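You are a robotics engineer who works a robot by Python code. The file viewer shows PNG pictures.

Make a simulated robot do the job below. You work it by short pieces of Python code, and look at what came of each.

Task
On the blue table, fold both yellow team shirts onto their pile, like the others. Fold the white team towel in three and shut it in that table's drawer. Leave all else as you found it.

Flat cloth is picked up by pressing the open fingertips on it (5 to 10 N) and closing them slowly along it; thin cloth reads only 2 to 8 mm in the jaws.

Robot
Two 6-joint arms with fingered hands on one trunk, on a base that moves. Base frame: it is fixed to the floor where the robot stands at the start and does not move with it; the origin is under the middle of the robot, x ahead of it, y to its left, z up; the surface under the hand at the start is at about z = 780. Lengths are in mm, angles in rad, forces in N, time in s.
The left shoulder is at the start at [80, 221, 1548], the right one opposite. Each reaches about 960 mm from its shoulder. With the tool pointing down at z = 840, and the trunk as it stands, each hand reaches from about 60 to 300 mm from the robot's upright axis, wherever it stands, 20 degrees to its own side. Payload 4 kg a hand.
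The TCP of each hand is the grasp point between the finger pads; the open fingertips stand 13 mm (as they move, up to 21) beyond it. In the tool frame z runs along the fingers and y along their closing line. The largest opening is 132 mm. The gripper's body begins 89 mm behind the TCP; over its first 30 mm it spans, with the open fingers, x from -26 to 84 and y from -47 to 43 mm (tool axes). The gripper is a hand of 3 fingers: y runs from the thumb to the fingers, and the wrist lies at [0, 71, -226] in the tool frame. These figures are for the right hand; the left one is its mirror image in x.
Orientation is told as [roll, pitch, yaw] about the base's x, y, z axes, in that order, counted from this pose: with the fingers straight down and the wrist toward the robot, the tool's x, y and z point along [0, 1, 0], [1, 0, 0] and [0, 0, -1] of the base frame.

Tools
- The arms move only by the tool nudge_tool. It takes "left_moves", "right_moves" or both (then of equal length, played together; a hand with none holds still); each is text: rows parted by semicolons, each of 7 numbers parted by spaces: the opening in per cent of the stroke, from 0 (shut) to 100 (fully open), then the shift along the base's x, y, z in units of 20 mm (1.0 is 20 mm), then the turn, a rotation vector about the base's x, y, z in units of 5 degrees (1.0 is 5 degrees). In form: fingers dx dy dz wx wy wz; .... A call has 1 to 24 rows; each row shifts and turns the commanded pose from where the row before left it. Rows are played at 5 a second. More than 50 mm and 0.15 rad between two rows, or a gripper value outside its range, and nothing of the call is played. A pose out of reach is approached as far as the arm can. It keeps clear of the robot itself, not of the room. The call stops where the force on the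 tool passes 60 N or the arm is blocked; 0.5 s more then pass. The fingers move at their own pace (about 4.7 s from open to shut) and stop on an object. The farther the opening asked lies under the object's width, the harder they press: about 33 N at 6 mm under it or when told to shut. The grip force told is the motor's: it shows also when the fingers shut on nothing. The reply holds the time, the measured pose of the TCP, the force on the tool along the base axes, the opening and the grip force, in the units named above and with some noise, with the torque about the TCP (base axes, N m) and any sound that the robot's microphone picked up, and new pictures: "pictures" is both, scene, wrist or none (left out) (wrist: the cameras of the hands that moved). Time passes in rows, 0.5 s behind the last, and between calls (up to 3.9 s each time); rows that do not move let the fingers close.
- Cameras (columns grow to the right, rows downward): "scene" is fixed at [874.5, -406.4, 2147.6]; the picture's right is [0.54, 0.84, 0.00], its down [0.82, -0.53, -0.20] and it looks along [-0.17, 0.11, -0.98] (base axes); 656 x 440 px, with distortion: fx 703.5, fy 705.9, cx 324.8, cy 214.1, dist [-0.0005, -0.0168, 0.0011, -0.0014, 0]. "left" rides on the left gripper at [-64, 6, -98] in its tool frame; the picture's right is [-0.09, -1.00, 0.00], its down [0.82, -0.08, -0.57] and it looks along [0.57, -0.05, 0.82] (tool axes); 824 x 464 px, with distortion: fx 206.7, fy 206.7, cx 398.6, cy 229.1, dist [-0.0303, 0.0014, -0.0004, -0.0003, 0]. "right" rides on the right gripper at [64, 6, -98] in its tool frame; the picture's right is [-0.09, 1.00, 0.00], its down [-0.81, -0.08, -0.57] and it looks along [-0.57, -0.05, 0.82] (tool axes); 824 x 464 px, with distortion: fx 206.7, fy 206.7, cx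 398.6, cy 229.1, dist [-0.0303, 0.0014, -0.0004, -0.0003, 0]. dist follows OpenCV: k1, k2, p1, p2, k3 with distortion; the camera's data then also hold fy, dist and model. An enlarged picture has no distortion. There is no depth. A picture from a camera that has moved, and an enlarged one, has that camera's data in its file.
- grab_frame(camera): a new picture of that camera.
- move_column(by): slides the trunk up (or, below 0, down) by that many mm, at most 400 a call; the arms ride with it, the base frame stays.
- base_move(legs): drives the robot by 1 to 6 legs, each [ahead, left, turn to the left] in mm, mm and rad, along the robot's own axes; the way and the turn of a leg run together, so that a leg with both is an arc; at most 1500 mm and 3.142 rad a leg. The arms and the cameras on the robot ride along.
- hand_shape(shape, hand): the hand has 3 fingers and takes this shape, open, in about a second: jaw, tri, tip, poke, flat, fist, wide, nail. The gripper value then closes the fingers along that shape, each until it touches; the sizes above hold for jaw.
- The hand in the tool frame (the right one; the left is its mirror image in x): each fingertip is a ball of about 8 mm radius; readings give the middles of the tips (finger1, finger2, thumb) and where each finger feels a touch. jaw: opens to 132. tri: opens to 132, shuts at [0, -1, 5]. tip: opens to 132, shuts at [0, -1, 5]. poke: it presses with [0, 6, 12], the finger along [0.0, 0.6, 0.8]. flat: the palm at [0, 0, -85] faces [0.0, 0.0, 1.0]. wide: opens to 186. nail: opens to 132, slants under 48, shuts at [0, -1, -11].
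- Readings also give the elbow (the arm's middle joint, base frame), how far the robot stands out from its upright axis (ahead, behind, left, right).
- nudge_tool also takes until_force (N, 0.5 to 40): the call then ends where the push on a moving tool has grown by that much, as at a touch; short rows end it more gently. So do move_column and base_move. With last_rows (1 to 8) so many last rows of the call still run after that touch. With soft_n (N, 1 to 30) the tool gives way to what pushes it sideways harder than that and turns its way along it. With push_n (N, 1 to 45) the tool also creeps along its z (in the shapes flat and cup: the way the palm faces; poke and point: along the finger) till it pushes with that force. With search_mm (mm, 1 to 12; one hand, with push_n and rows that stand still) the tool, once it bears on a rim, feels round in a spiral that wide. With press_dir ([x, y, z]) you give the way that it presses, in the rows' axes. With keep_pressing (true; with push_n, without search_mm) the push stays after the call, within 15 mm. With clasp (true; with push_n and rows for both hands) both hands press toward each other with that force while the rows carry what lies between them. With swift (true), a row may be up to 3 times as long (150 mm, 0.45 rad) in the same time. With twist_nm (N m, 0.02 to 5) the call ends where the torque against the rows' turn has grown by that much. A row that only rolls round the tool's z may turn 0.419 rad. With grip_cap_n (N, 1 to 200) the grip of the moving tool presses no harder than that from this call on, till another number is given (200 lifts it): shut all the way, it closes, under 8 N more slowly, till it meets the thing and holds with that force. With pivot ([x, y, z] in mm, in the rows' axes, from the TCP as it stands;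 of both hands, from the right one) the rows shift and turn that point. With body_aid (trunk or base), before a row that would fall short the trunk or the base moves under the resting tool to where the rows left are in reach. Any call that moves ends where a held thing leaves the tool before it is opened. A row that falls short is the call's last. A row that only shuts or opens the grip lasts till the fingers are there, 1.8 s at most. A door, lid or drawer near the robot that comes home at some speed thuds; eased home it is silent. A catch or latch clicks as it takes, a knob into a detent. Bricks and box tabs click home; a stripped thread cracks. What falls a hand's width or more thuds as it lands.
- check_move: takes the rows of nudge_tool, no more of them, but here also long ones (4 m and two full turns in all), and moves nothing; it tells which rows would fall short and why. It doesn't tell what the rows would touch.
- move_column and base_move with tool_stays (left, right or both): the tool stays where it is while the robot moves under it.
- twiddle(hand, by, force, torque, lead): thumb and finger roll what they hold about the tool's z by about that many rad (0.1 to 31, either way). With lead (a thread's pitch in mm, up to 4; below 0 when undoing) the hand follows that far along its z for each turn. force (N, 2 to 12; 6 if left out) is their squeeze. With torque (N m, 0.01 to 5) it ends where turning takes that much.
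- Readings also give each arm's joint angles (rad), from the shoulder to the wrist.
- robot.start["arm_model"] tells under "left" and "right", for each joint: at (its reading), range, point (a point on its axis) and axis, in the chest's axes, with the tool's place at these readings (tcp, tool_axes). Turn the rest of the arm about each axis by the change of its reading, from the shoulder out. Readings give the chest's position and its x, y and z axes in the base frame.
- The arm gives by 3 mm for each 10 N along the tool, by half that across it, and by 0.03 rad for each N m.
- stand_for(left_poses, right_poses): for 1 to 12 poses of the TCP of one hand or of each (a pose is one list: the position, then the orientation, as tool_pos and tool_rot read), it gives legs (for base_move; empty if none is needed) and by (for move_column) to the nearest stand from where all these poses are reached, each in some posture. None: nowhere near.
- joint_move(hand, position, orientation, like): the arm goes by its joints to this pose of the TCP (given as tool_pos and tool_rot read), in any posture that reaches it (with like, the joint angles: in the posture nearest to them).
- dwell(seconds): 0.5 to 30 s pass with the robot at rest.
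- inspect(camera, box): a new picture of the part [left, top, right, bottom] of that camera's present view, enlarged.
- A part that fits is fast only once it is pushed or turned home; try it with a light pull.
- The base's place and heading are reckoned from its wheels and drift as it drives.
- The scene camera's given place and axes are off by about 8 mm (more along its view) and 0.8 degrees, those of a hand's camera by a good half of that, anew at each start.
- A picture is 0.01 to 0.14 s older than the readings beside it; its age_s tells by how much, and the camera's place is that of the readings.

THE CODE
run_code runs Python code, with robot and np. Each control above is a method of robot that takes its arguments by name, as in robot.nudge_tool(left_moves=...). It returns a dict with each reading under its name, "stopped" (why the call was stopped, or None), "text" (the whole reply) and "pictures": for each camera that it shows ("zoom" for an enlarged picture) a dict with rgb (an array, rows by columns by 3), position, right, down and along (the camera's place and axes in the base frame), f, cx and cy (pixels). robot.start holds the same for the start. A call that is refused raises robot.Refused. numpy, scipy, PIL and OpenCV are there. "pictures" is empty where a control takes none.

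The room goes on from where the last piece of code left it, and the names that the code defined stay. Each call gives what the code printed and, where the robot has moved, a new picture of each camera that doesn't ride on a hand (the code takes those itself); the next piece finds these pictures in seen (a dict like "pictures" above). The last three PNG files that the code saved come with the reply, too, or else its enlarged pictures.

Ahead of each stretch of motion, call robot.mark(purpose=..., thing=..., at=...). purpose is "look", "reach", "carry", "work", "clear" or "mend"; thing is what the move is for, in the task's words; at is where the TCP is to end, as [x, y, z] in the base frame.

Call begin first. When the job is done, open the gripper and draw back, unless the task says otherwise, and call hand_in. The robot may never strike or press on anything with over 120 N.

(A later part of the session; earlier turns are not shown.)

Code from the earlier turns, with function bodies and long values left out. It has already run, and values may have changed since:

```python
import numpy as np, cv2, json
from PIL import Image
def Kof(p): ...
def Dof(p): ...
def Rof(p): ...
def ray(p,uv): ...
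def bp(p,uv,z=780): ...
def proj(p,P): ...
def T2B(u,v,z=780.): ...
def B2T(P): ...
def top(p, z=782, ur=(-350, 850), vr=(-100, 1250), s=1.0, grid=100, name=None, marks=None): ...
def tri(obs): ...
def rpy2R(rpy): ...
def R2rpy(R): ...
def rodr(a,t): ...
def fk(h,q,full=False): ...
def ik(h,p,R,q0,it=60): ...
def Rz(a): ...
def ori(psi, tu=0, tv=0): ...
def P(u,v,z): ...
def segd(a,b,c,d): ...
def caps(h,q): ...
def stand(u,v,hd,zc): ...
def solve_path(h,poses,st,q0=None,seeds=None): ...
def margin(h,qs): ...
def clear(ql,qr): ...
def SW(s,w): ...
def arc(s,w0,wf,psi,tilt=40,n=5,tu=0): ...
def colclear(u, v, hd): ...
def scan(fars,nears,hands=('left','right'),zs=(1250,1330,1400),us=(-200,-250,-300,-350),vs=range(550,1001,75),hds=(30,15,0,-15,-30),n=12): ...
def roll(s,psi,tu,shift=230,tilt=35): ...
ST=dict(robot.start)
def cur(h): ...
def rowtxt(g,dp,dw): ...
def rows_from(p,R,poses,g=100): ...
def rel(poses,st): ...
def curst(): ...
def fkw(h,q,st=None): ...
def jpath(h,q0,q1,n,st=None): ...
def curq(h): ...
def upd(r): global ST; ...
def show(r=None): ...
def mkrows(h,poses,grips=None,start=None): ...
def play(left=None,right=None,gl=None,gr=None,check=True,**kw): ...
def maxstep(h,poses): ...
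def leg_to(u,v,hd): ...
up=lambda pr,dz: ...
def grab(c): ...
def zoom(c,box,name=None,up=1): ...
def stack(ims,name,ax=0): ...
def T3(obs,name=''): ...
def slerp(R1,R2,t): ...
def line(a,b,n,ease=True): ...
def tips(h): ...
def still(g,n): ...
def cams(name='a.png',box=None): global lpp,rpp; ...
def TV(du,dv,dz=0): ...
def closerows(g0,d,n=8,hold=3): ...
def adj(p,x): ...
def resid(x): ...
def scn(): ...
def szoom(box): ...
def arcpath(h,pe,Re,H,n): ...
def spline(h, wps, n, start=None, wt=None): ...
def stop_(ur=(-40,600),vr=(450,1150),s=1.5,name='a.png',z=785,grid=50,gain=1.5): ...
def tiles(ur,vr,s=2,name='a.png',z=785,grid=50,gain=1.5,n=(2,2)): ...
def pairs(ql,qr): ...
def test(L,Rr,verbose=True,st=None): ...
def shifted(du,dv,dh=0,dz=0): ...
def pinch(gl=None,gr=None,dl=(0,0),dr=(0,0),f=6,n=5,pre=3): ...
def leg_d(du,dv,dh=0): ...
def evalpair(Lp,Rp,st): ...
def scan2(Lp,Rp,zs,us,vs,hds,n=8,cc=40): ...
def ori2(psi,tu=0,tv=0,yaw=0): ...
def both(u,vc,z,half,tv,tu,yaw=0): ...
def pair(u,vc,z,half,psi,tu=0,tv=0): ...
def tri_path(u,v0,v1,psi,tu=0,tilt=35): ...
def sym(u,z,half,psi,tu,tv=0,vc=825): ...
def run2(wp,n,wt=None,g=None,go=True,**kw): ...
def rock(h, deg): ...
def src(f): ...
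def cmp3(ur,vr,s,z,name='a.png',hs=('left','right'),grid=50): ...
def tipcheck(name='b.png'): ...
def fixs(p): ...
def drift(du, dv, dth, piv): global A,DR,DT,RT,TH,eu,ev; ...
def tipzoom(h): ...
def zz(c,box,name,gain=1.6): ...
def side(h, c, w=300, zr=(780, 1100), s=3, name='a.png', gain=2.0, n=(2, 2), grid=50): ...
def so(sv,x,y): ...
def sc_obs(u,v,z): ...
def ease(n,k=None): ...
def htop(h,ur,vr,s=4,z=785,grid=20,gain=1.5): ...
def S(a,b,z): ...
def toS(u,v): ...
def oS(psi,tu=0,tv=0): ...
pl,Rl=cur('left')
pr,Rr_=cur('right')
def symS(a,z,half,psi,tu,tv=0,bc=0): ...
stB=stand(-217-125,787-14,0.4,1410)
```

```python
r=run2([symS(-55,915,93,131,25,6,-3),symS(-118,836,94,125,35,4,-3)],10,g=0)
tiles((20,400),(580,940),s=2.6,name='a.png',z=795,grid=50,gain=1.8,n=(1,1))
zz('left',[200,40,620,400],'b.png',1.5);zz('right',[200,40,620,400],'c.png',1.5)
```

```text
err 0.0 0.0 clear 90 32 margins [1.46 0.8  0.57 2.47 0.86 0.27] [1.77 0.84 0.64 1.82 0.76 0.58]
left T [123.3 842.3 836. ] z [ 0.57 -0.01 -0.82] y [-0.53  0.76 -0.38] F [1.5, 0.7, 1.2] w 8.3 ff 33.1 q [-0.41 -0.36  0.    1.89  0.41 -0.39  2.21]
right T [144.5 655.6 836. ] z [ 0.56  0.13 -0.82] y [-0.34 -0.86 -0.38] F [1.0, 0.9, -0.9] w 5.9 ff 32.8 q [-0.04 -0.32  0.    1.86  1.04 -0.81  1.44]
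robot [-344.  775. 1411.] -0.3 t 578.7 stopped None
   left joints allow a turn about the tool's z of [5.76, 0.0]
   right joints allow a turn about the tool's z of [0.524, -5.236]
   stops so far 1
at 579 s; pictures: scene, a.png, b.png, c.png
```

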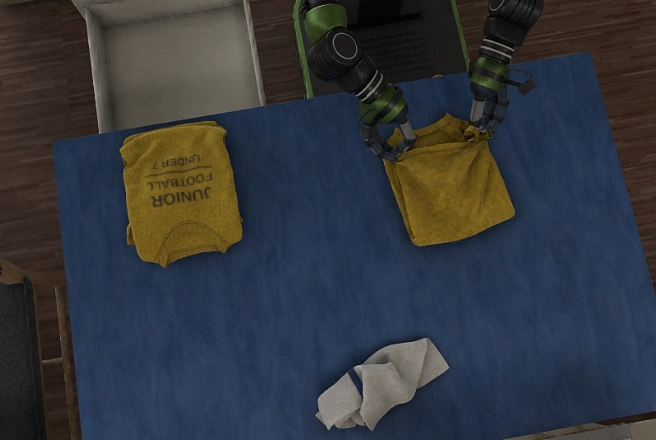

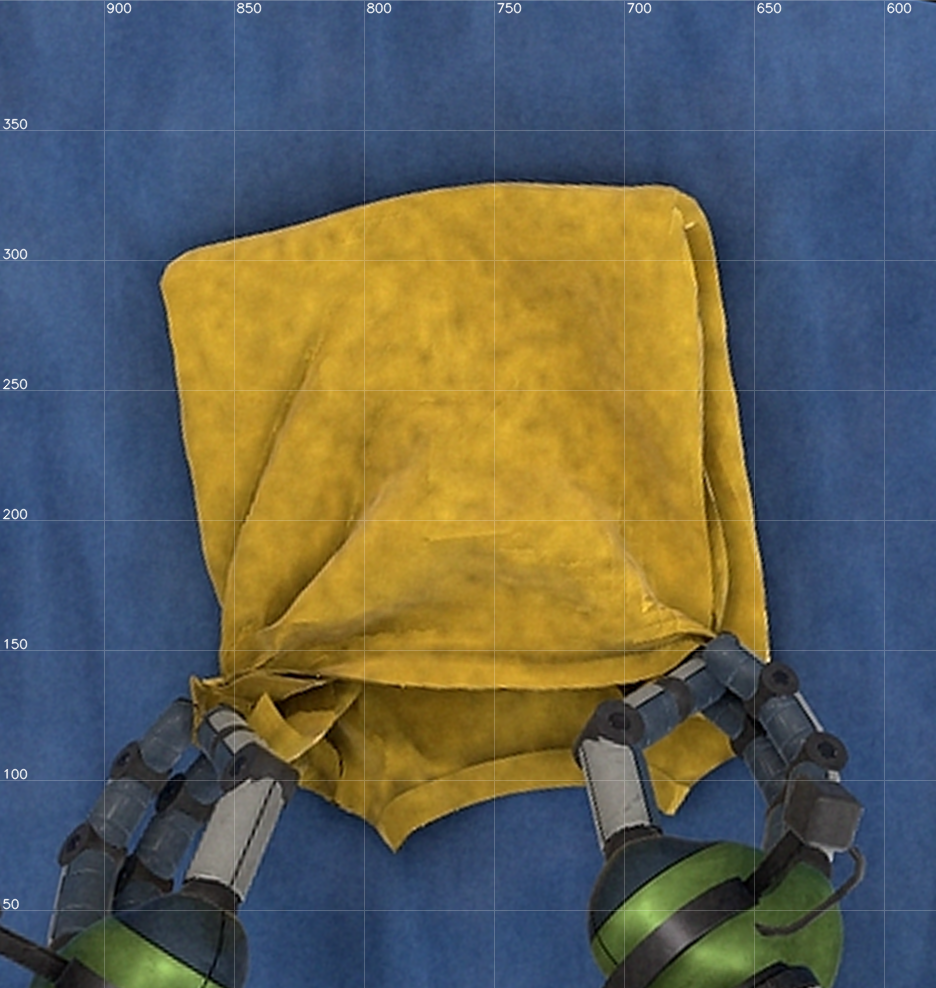

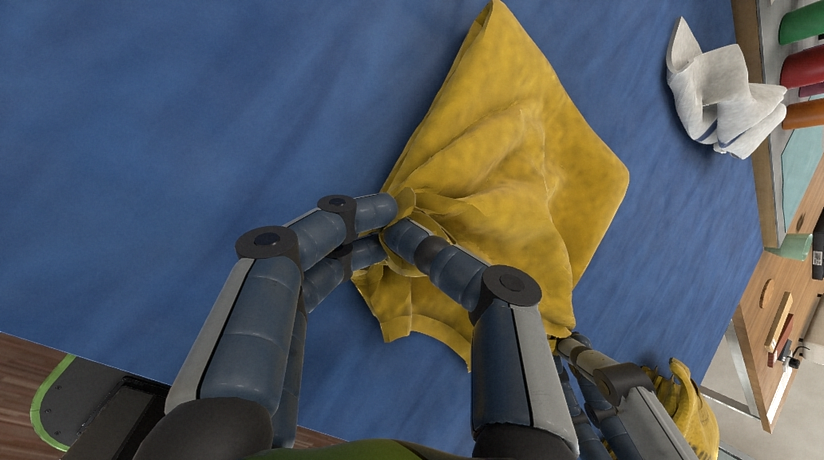

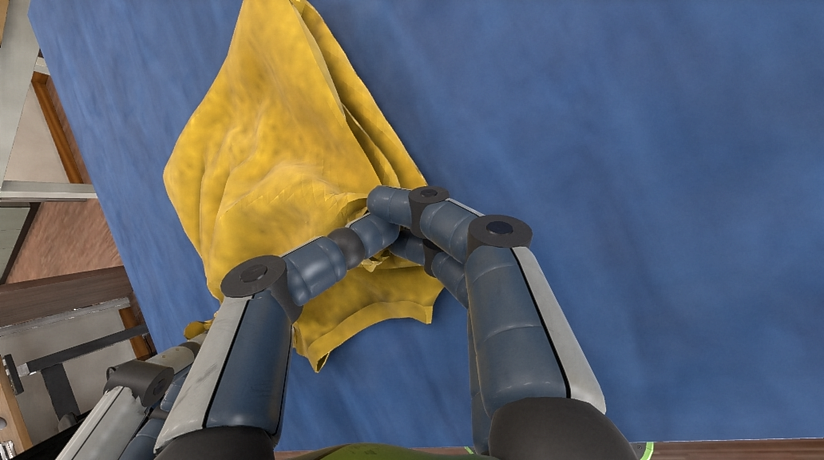

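```python
r=run2([((S(-138,90,822),oS(125,36,-4)),(S(-138,-103,822),oS(-125,36,4)))],4,g=0)
a=cur('left');b=cur('right')
w0=symS(-163,846,98,125,36,4,-6);w1=symS(-150,890,94,130,25,4,-5);w2=symS(-20,900,76,143,8,2,0);w3=symS(55,868,70,148,-2,0,0)
L=[a]*3+spline('left',[w[0] for w in (w0,w1,w2,w3)],18,start=a);Rr=[b]*3+spline('right',[w[1] for w in (w0,w1,w2,w3)],18,start=b)
e=test(L,Rr);print(maxstep('left',L))
g=[8,16,16]+[16]*5+[28]*13
if max(e[:2])<2 and e[2]>3:
    robot.mark(purpose='reach',thing='folded yellow team shirt 2 (cross fold)',at=list(map(float,S(48,70,803))))
    r=play(L,Rr,g,g); show()
    tiles((20,400),(580,940),s=2.6,name='a.png',z=795,grid=50,gain=1.8,n=(1,1))
    stack([htop('left',(230,370),(780,920),4,795,10),htop('right',(230,370),(630,770),4,795,10)],'b.png',1)
    cams('c.png')
```

```text
err 0.4 0.2 clear 95 30 margins [1.41 0.76 0.69 2.46 1.64 0.73] [1.84 0.79 0.72 1.74 1.2  1.59]
left T [104.3 839.3 822.4] z [ 0.59 -0.   -0.81] y [-0.52  0.77 -0.38] F [1.2, -0.1, 1.5] w 8.3 ff 33.3 q [-0.47 -0.4   0.    1.87  0.31 -0.29  2.3 ]
right T [124.5 647.7 822.6] z [ 0.57  0.13 -0.81] y [-0.34 -0.86 -0.38] F [1.3, 1.2, -1.0] w 5.9 ff 33.3 q [-0.01 -0.37  0.    1.85  1.11 -0.8   1.33]
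robot [-344.  775. 1411.] -0.3 t 580.2 stopped None
   left joints allow a turn about the tool's z of [5.76, 0.0]
   right joints allow a turn about the tool's z of [0.698, -5.236]
   stops so far 1
err 0.2 0.3 clear 30 28 margins [1.35 0.7  0.45 2.54 0.91 0.1 ] [1.68 0.72 0.48 1.75 0.84 0.39]
(np.float64(22.50997339084348), np.float64(0.07191991130672637))
left T [298.2 841.1 867.5] z [-0.03 -0.   -1.  ] y [-0.9   0.43  0.03] F [-0.1, 0.7, 0.4] w 36.2 ff 0.2 q [-0.24  0.39  0.    1.35  0.16 -1.08  2.91]
right T [313.5 701.  867.1] z [-0.03  0.   -1.  ] y [-0.78 -0.62  0.03] F [-0.1, -0.3, 0.4] w 36.2 ff 0.1 q [-0.19  0.44  0.    1.26  0.34 -1.12  2.62]
robot [-344.  775. 1410.] -0.3 t 585.7 stopped None
at 586 s; pictures: scene, a.png, b.png, c.png
```

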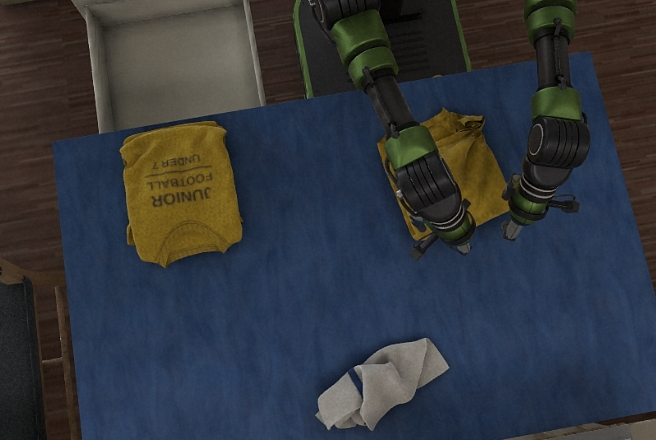

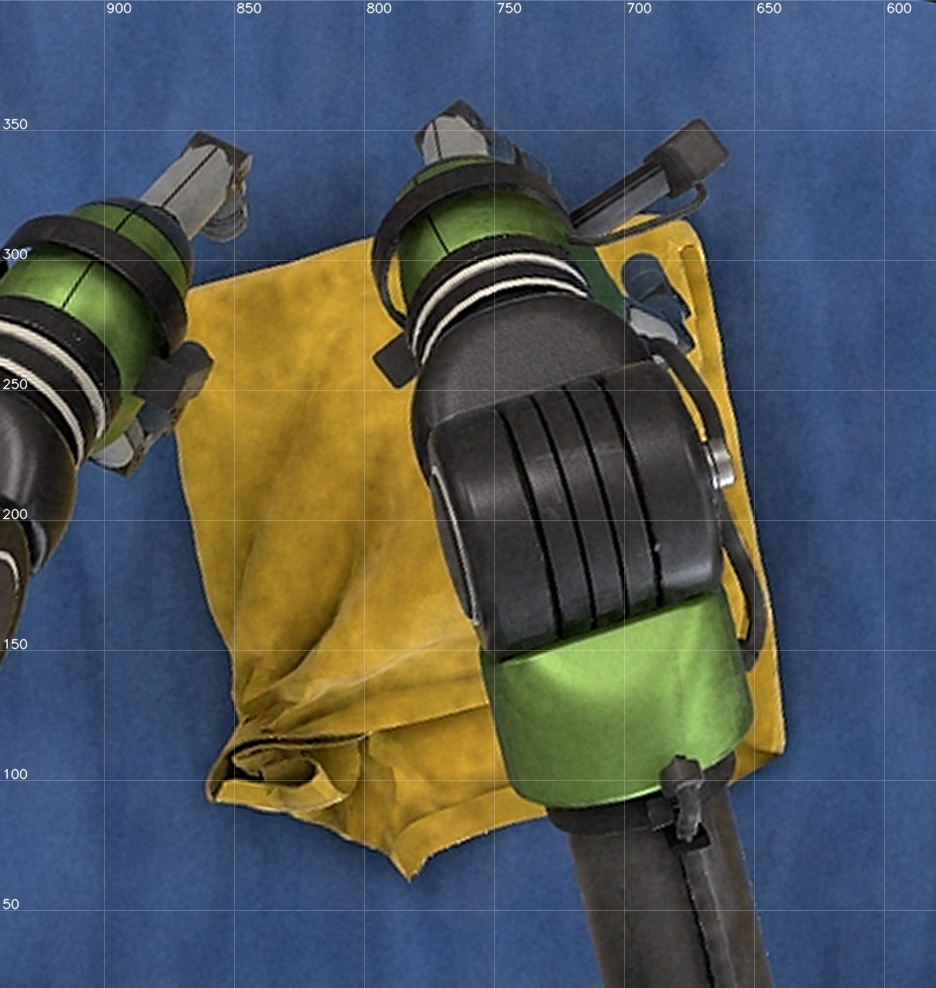

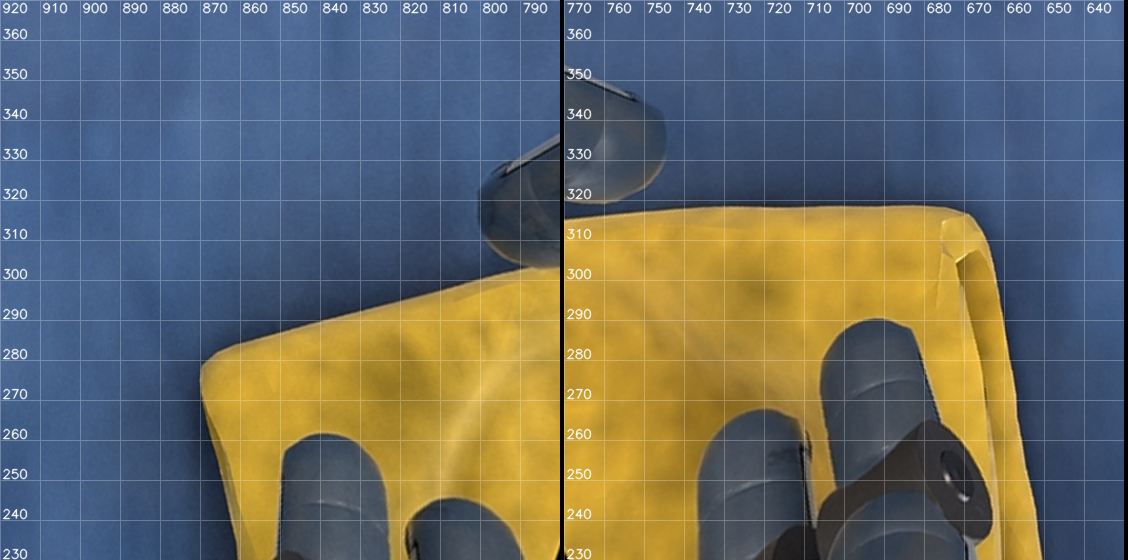

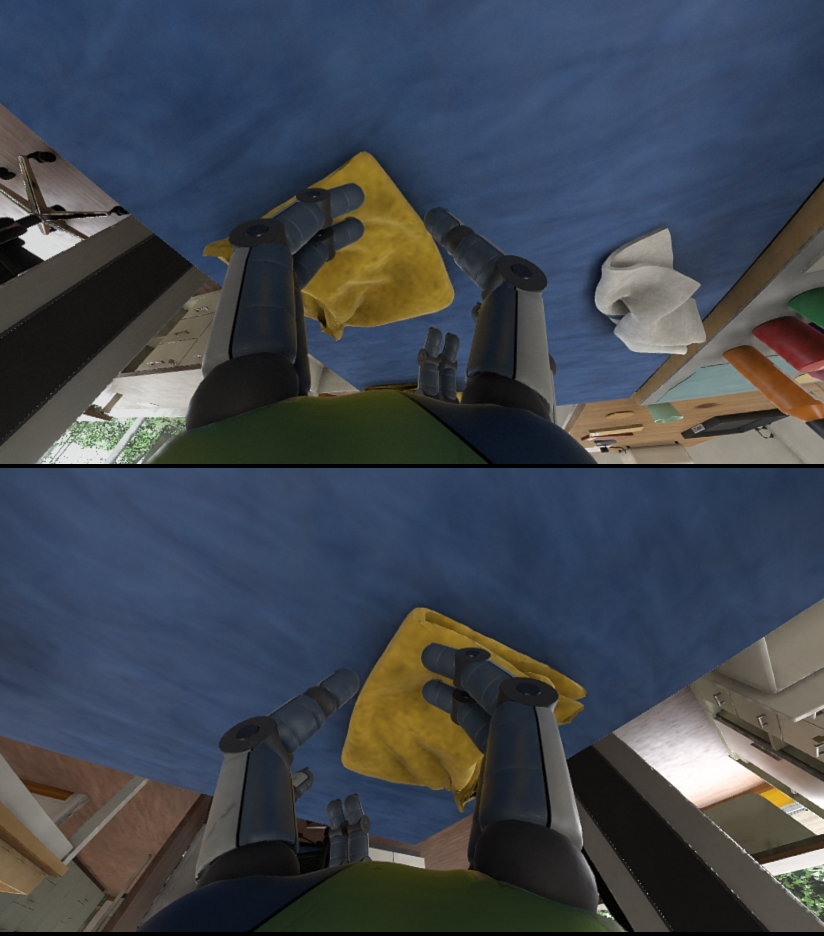

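```python
gL=(P(279,833,806),oS(148,-8)); gR=(P(303,699,806),oS(-155,-8))
L=line(cur('left'),gL,5);Rr=line(cur('right'),gR,5);e=test(L,Rr)
if max(e[:2])<2 and e[2]>3:
    r=play(L,Rr,29,29)
    r=upd(robot.nudge_tool(left_moves=still(29,5),right_moves=still(29,5),push_n=8))
    print(tips('left'),tips('right'),ST['left_force'],ST['right_force'])
    zz('left',[290,120,510,290],'b.png',1.5);zz('right',[290,120,510,290],'c.png',1.5)
```

```text
err 0.3 0.3 clear 26 118 margins [1.62 1.55 1.08 2.66 0.95 0.09] [1.67 1.61 0.96 2.53 0.92 0.28]
[[258.64 855.47 796.15]
 [247.79 833.88 798.92]
 [302.49 819.86 792.3 ]] [[285.47 675.06 797.95]
 [272.87 695.26 798.37]
 [326.1  713.44 792.6 ]] [0.7, 1.8, 6.5] [0.2, -0.8, 3.2]
at 590 s; pictures: scene, b.png, c.png
```

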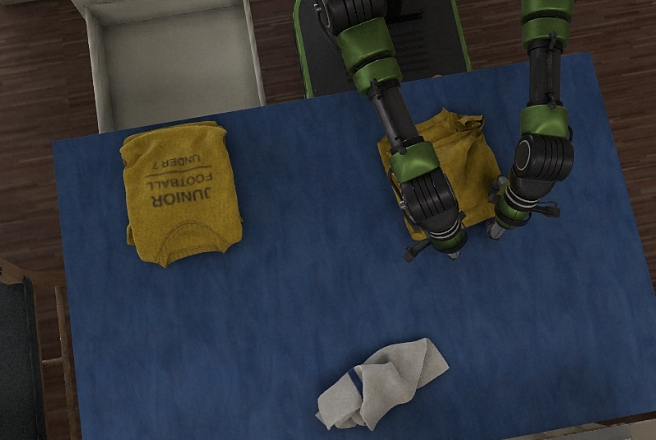

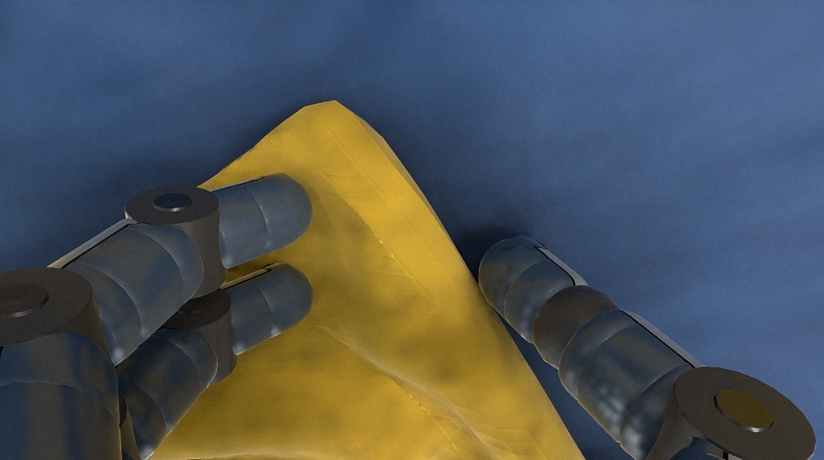

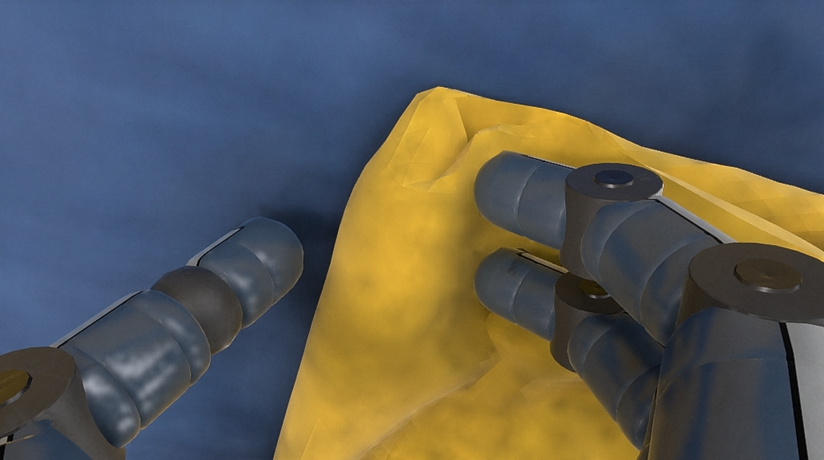

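```python
a=rock('left',3);b=rock('right',3)
a=(a[0]+[0,0,-1.0],a[1]);b=(b[0]+[0,0,-1.5]+TV(-3,0),b[1])
L=line(cur('left'),a,2);Rr=line(cur('right'),b,2);test(L,Rr)
r=play(L,Rr,29,29);print(tips('left'),tips('right'),ST['left_force'],ST['right_force'])
r=pinch(29,29,(0,0),(-3,0),f=8,pre=2,n=9); show()
zz('left',[290,120,510,290],'b.png',1.5);zz('right',[290,120,510,290],'c.png',1.5)
```

```text
err 0.3 0.2 clear 19 128 margins [1.62 1.61 0.98 2.66 1.01 0.1 ] [1.66 1.62 0.87 2.6  1.02 0.26]
[[259.4  854.81 797.61]
 [248.5  833.37 799.29]
 [303.8  819.26 791.39]] [[283.41 675.08 798.29]
 [270.8  695.29 798.65]
 [323.78 713.31 790.51]] [1.6, 0.1, 11.2] [0.7, -1.4, 6.6]
left T [277.1 831.8 797. ] z [-0.19  0.01 -0.98] y [-0.88  0.43  0.18] F [-1.5, 1.4, 9.0] w 18.7 ff 32.3 q [-0.25  0.47  0.    1.04  0.19 -1.01  2.91]
right T [296.2 698.9 797.2] z [-0.18 -0.05 -0.98] y [-0.84 -0.51  0.18] F [-0.5, -0.5, 8.0] w 16.2 ff 32.7 q [-0.22  0.52  0.    0.95  0.24 -1.    2.75]
robot [-344.  775. 1411.] -0.3 t 595.3 stopped None
at 595 s; pictures: scene, b.png, c.png
```

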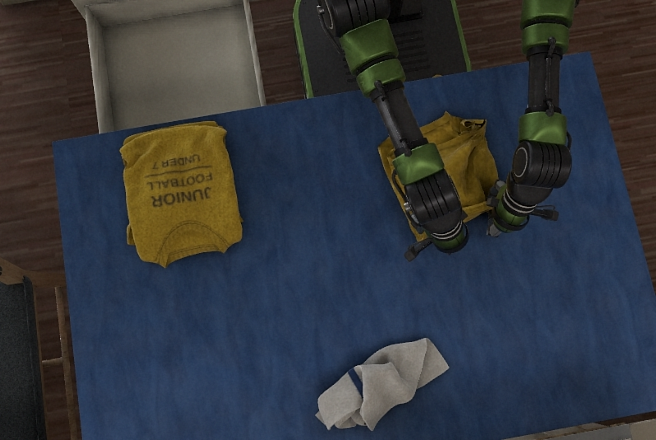

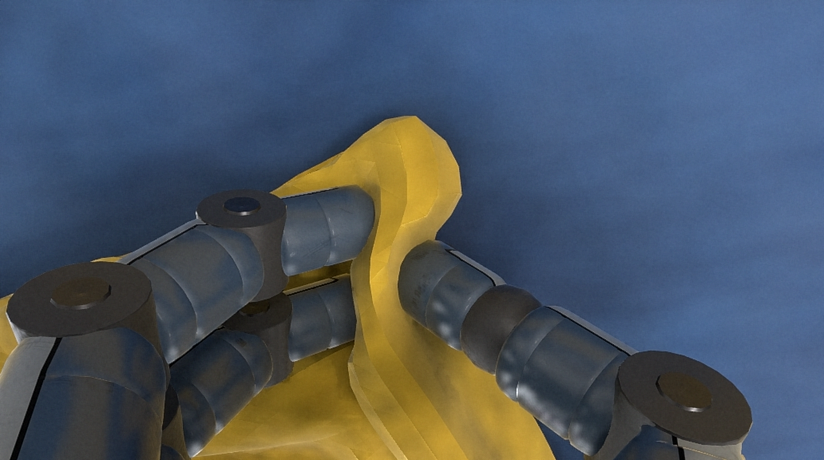

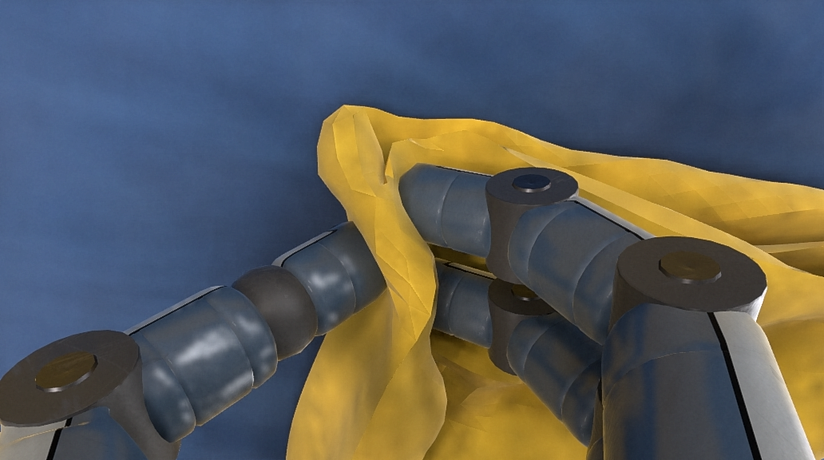

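```python
robot.mark(purpose='carry',thing='folded yellow team shirt 2',at=list(map(float,P(48,247,860))))
wp=[((P(270,831,860),ori2(152,-3,-1)),(P(286,698,860),ori2(-150,-3,1))),
    ((P(250,831,970),ori2(150,8,-4)),(P(257,697,970),ori2(-149,8,4))),
    sym(262,1112,67,147,16,5,768)]
r=run2(wp,14,g=0)
cams('b.png')
zz('scene',[380,90,600,260],'a.png',1.7)
```

```text
err 0.3 0.3 clear 19 81 margins [1.61 1.39 0.52 2.63 0.55 0.1 ] [1.66 1.39 0.51 2.6  0.54 0.16]
left T [ 262.6  835.4 1107.9] z [ 0.27 -0.09 -0.96] y [-0.79  0.54 -0.28] F [0.2, -0.4, 0.4] w 16.9 ff 33.0 q [-0.24  0.36  0.    2.06  0.23 -1.46  2.86]
right T [ 262.1  701.1 1108.7] z [ 0.27  0.09 -0.96] y [-0.79 -0.55 -0.27] F [1.2, 0.8, -1.0] w 14.2 ff 32.2 q [-0.21  0.36  0.    2.08  0.26 -1.48  2.84]
robot [-344.  775. 1410.] -0.3 t 598.7 stopped None
   left joints allow a turn about the tool's z of [1.222, 0.0]
   right joints allow a turn about the tool's z of [0.175, -1.222]
   stops so far 1
at 600 s; pictures: scene, b.png, a.png
```

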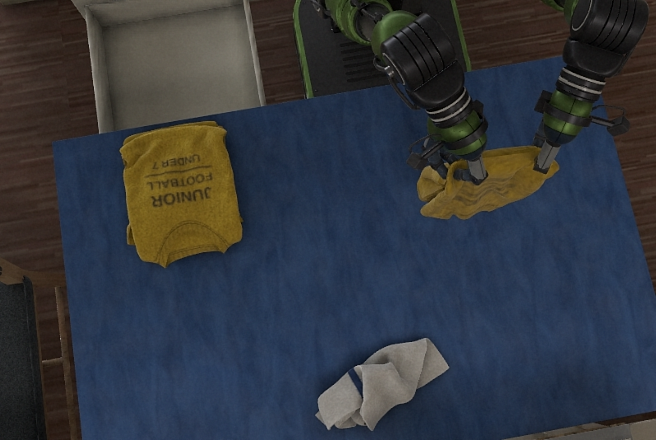

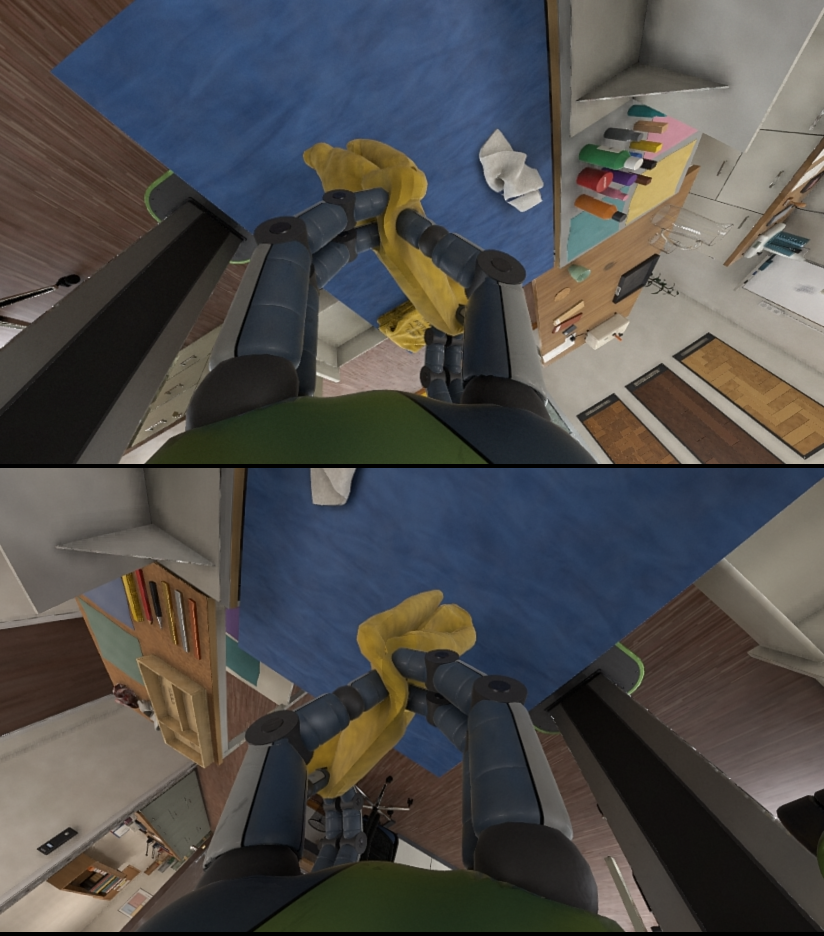

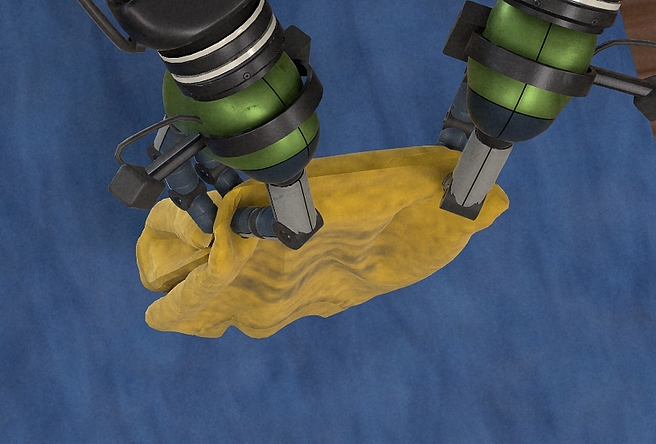

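```python
l1=leg_to(-432,600,0); l2=[0.,-346.,0.]
print([colclear(-344-88*t,775-175*t,0).round() for t in np.linspace(0,1,6)],colclear(-432,400,0))
r=upd(robot.base_move(legs=[l1,l2])); show()
def tipcheck(name='b.png'):
    out=[]
    for h in('left','right'):
        t=np.array([T2B(*x) for x in tips(h)]); p=tipzoom(h); im=np.ascontiguousarray(np.clip(p['rgb']*1.8,0,255).astype(np.uint8))
        for q in proj(p,t): cv2.circle(im,(int(q[0]),int(q[1])),int(8*p['f']/(2134-t[0,2])),(255,0,0),1,cv2.LINE_AA)
        out.append(im[:440])
    Image.fromarray(np.concatenate(out,1)).save(name)
cams('c.png')
cmp3((180,330),(110,390),2.2,822,'a.png')
tipcheck('b.png')
```

```text
[np.float64(186.0), np.float64(153.0), np.float64(125.0), np.float64(104.0), np.float64(96.0), np.float64(102.0)] 102.0
left T [ 173.8  301.8 1108.2] z [ 0.28 -0.09 -0.96] y [-0.79  0.54 -0.28] F [0.6, -0.3, -0.2] w 16.9 ff 33.4 q [-0.25  0.36  0.    2.07  0.23 -1.46  2.86]
right T [ 173.  167. 1109.] z [ 0.27  0.09 -0.96] y [-0.79 -0.54 -0.28] F [1.0, 1.1, -0.5] w 14.2 ff 33.1 q [-0.21  0.36  0.    2.08  0.26 -1.48  2.84]
robot [-439.  247. 1410.] -0.2 t 603.7 stopped None
at 605 s; pictures: scene, c.png, a.png, b.png
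```

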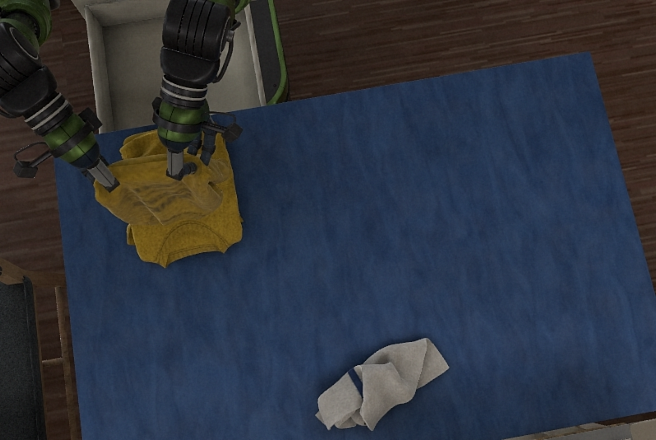

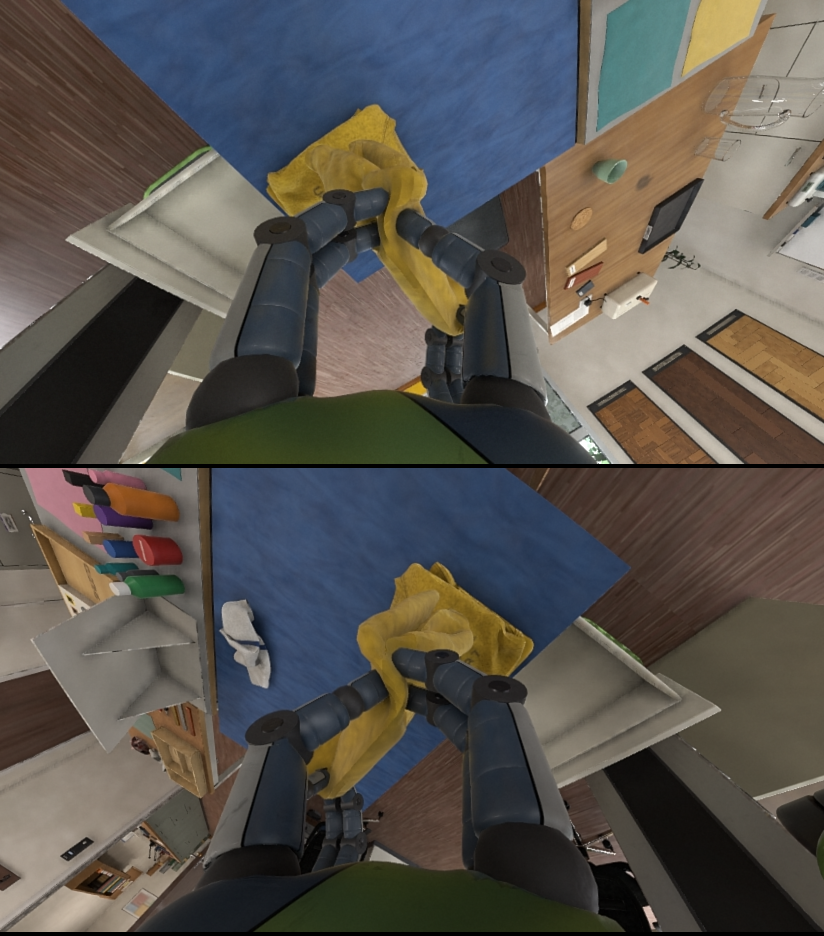

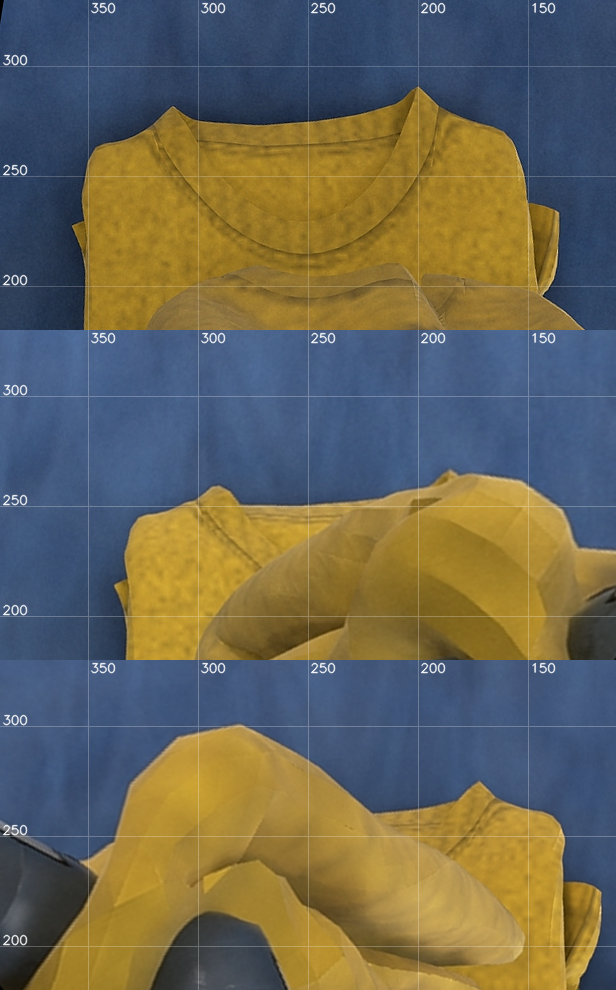

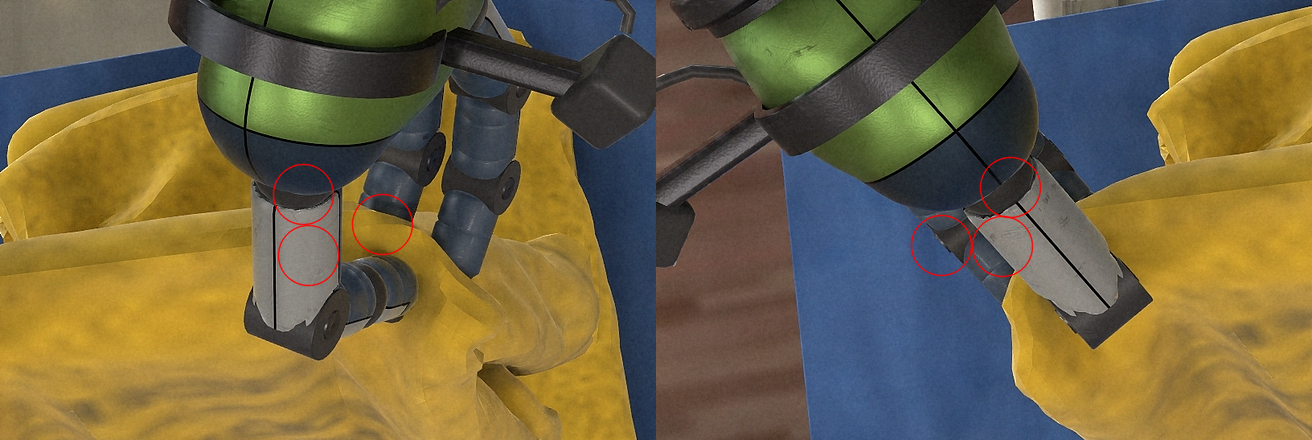

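```python
def bluemask(im):
    im=im.astype(float); return (im[...,2]>1.35*im[...,0]+3)&(im[...,2]>1.15*im[...,1])
def edges(p):
    ur=(-100,800);vr=(-100,1220); im=top(p,z=781.5,ur=ur,vr=vr,s=1,grid=0); m=bluemask(im); out={'near':[],'far':[],'right':[],'left':[]}
    def scan1(arr,c):
        # arr runs from inside to outside, c = expected index
        seg=arr[c-45:c+45]
        if seg[:8].all() and not seg[-8:].any():
            k=np.where(seg)[0].max()
            if seg[:k].mean()>.95: return c-45+k+.5
    for v in range(40,1090,30):
        col=m[:,vr[1]-v]
        k=scan1(col,ur[1]+6)
        if k: out['near'].append((ur[1]-k,v))
        k=scan1(col[::-1],704-ur[0])
        if k: out['far'].append((ur[0]+1+k,v))
    for u in range(30,690,30):
        row=m[ur[1]-u]
        k=scan1(row,vr[1])
        if k: out['right'].append((u,vr[1]-k))
        k=scan1(row[::-1],1108-vr[0])
        if k: out['left'].append((u,vr[0]+1+k))
    return {k:np.array(v) for k,v in out.items()}
E={c:edges(p) for c,p in [('scene',scn()),('left',grab('left')),('right',grab('right'))]}
for c,e in E.items():
    for k,v in e.items():
        if len(v): print(c,k,v.round(0).tolist())
```

```text
scene near [[-6.0, 100.0], [-6.0, 400.0], [-8.0, 430.0], [-8.0, 460.0], [-8.0, 490.0], [-8.0, 520.0], [-8.0, 550.0], [-8.0, 580.0], [-8.0, 610.0], [-8.0, 640.0], [-8.0, 670.0], [-8.0, 700.0], [-8.0, 730.0], [-8.0, 760.0], [-10.0, 790.0], [-10.0, 820.0], [-8.0, 850.0], [-10.0, 880.0], [-10.0, 910.0], [-10.0, 940.0], [-10.0, 970.0], [-10.0, 1000.0], [-10.0, 1030.0], [-10.0, 1060.0]]
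scene far [[668.0, 550.0], [672.0, 580.0], [678.0, 610.0], [684.0, 640.0], [688.0, 670.0], [694.0, 700.0], [700.0, 730.0], [704.0, 760.0], [702.0, 790.0], [702.0, 820.0], [702.0, 850.0], [702.0, 880.0], [702.0, 910.0], [702.0, 940.0], [702.0, 970.0], [702.0, 1000.0], [702.0, 1030.0], [698.0, 1060.0]]
scene right [[60.0, 2.0], [90.0, 2.0], [120.0, 2.0], [150.0, 2.0], [180.0, 2.0], [210.0, 2.0], [240.0, 2.0], [270.0, 2.0], [300.0, 2.0], [330.0, 2.0], [360.0, 2.0], [390.0, 2.0], [420.0, 2.0], [450.0, 2.0], [480.0, 2.0], [510.0, 2.0], [540.0, 2.0], [570.0, 2.0]]
scene left [[30.0, 1108.0], [60.0, 1108.0], [90.0, 1108.0], [120.0, 1110.0], [150.0, 1110.0], [180.0, 1110.0], [210.0, 1110.0], [240.0, 1110.0], [270.0, 1110.0], [300.0, 1110.0], [330.0, 1110.0], [360.0, 1110.0], [390.0, 1110.0], [420.0, 1110.0], [450.0, 1110.0], [480.0, 1112.0], [510.0, 1110.0], [540.0, 1102.0], [570.0, 1094.0], [600.0, 1086.0], [630.0, 1078.0]]
left near [[-22.0, 40.0], [32.0, 70.0], [-20.0, 340.0], [-20.0, 370.0], [-20.0, 400.0], [-20.0, 430.0], [-20.0, 460.0], [-18.0, 490.0], [-18.0, 520.0], [-18.0, 550.0]]
left far [[682.0, 40.0], [682.0, 70.0], [682.0, 100.0], [684.0, 130.0], [684.0, 160.0], [686.0, 190.0], [686.0, 220.0], [686.0, 250.0], [686.0, 280.0]]
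left right [[30.0, -8.0], [60.0, -8.0], [240.0, 34.0], [270.0, -14.0], [300.0, -14.0], [330.0, -16.0], [360.0, -16.0], [390.0, -18.0], [420.0, -18.0], [450.0, -14.0], [480.0, -16.0], [510.0, -16.0], [540.0, -16.0], [570.0, -14.0], [600.0, -14.0], [630.0, -14.0], [660.0, -14.0]]
right near [[-18.0, 40.0], [-18.0, 70.0], [-16.0, 100.0], [-16.0, 130.0], [-8.0, 430.0], [-8.0, 460.0], [-8.0, 490.0], [-8.0, 520.0], [-6.0, 550.0], [-6.0, 580.0], [-6.0, 610.0], [-6.0, 640.0], [-4.0, 670.0], [-4.0, 700.0], [-4.0, 730.0], [-2.0, 760.0], [-2.0, 790.0], [-2.0, 820.0], [-2.0, 850.0], [-0.0, 880.0], [0.0, 910.0]]
right far [[698.0, 190.0], [698.0, 220.0], [700.0, 250.0], [700.0, 280.0], [700.0, 310.0], [702.0, 340.0], [702.0, 370.0], [700.0, 400.0], [702.0, 430.0], [706.0, 580.0], [706.0, 610.0], [708.0, 640.0], [708.0, 670.0], [708.0, 700.0], [708.0, 730.0], [708.0, 760.0], [708.0, 790.0], [708.0, 820.0], [708.0, 850.0], [710.0, 880.0], [708.0, 910.0], [710.0, 940.0], [710.0, 970.0], [710.0, 1000.0], [710.0, 1030.0], [712.0, 1060.0]]
right right [[30.0, -16.0], [60.0, -16.0], [90.0, -16.0], [120.0, -18.0], [150.0, -18.0], [180.0, -18.0], [210.0, -20.0], [240.0, -8.0], [270.0, 6.0], [300.0, 20.0], [330.0, 34.0]]
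right left [[600.0, 1078.0], [630.0, 1076.0], [660.0, 1074.0]]
at 605 s; pictures: none, as the robot has not moved
```

```python
drift(-11,-19,-1.0,(200,250)); show()
tipcheck('b.png')
sp=scn(); zs=zz('scene',[85,120,255,275],'a.png',1.7)
zl=zz('left',[255,95,455,235],'c.png',1.5)
zr=zz('right',[345,85,545,225],'d.png',1.5)
stack([np.array(Image.open('c.png')),np.array(Image.open('d.png'))],'c.png')
```

```text
left T [ 183.6  320.5 1108.2] z [ 0.28 -0.08 -0.96] y [-0.8   0.53 -0.28] F [0.6, -0.3, -0.2] w 16.9 ff 33.4 q [-0.25  0.36  0.    2.07  0.23 -1.46  2.86]
right T [ 185.1  185.7 1109. ] z [ 0.27  0.09 -0.96] y [-0.79 -0.55 -0.28] F [1.0, 1.1, -0.5] w 14.2 ff 33.1 q [-0.21  0.36  0.    2.08  0.26 -1.48  2.84]
robot [-428.  255. 1410.] 0.8 t 603.7 stopped None
at 605 s; pictures: a.png, d.png, c.png
```

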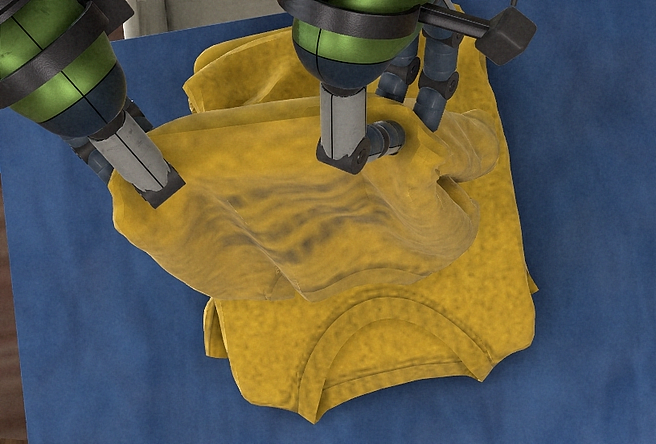

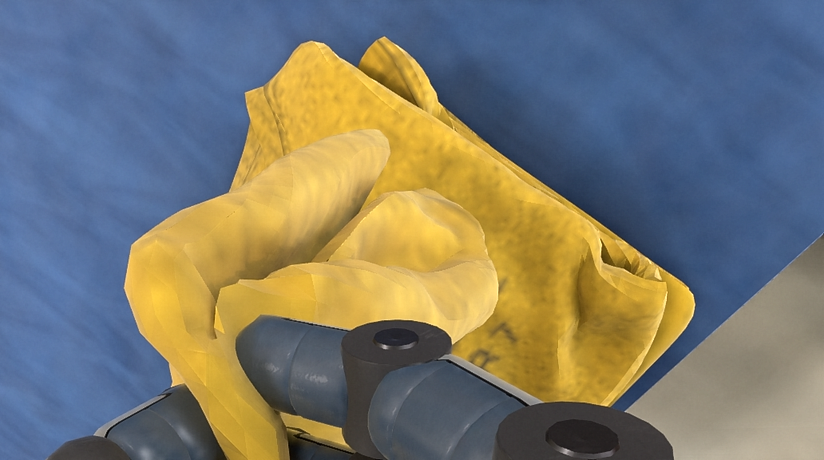

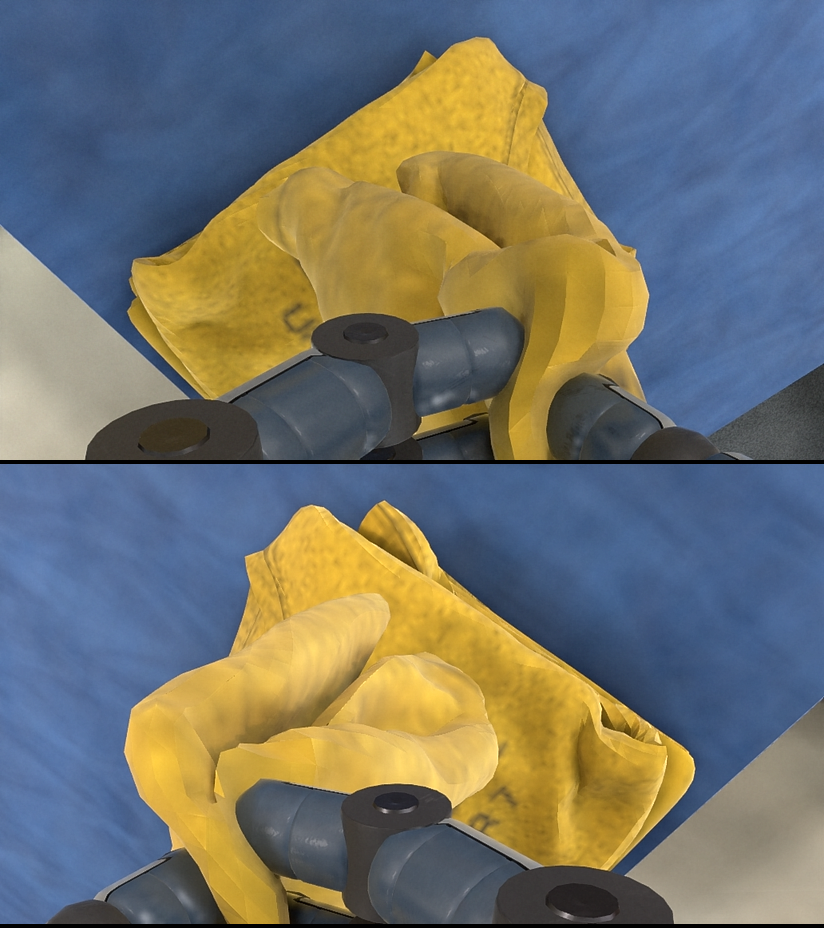

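```python
T3([(zs,(481,381)),(zl,(546,92))],'pile neck tip L')
T3([(zs,(316,423)),(zr,(246,92))],'pile neck tip R')
T3([(zs,(529,347)),(zl,(488,39))],'pile shoulder L')
T3([(zs,(248,402)),(zr,(313,42))],'pile shoulder R')
T3([(zs,(479,222)),(zl,(402,165))],'hang shoulder L')
T3([(zs,(499,140)),(zl,(300,170))],'hang hem L')
T3([(zs,(205,295)),(zr,(385,135))],'hang shoulder R?')
T3([(zs,(306,301)),(zr,(300,150))],'hang neck R?')
T3([(zs,(185,85)),(zr,(665,283))],'pile near R corner')
```

```text
pile neck tip L [276.1 306.4 790.7] [1.5 1.5]
pile neck tip R [289.3 196.9 805. ] [1.9 1.9]
pile shoulder L [259.3 343.2 791.3] [0.2 0.2]
pile shoulder R [268.2 157.1 812.7] [0.6 0.6]
hang shoulder L [184.  327.6 857.7] [1.7 1.7]
hang hem L [150.2 355.2 919.9] [0.3 0.3]
hang shoulder R? [209.4 160.1 896.6] [2.1 2.1]
hang neck R? [229.5 202.9 861.4] [15.5 15.5]
pile near R corner [ 58.7 150.4 848.1] [1.1 1.1]
at 605 s; pictures: none, as the robot has not moved
```

```python
wp=[sym(290,1090,67,149,18,5,254),sym(352,1050,67,150,20,5,254),sym(350,1014,67,150,20,5,254),sym(280,1008,67,149,22,5,254),sym(195,950,67,147,27,5,253),sym(112,888,67,144,31,5,252),sym(72,866,67,142,32,5,252)]
run2(wp,24,go=False)
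r=run2(wp,24,g=0)
tiles((-60,380),(40,480),s=2,name='a.png',z=835,grid=50,n=(1,1))
cams('b.png',box=[250,20,620,380])
```

```text
err 0.3 0.3 clear 43 42 margins [1.51 0.86 0.55 2.49 0.57 0.15] [1.54 0.84 0.54 2.48 0.55 0.17]
((np.float64(32.177884297496874), np.float64(0.02259771919432635)), (np.float64(31.90938611929979), np.float64(0.02274906178592282)))
err 0.3 0.3 clear 43 42 margins [1.51 0.86 0.55 2.49 0.57 0.15] [1.54 0.84 0.54 2.48 0.55 0.17]
left T [ 72.3 320.5 866.4] z [ 0.53 -0.09 -0.84] y [-0.64  0.61 -0.46] F [1.1, -0.8, 1.8] w 16.7 ff 33.1 q [-0.36 -0.3   0.    1.93  0.36 -0.45  2.47]
right T [ 71.6 186.3 866.5] z [ 0.53  0.08 -0.85] y [-0.64 -0.61 -0.46] F [0.9, 1.5, -0.1] w 14.0 ff 33.2 q [-0.34 -0.31  0.    1.94  0.35 -0.45  2.47]
robot [-428.  255. 1411.] 0.9 t 610.1 stopped None
   left joints allow a turn about the tool's z of [5.76, 0.0]
   right joints allow a turn about the tool's z of [0.0, -5.76]
   stops so far 1
at 614 s; pictures: scene, a.png, b.png
```

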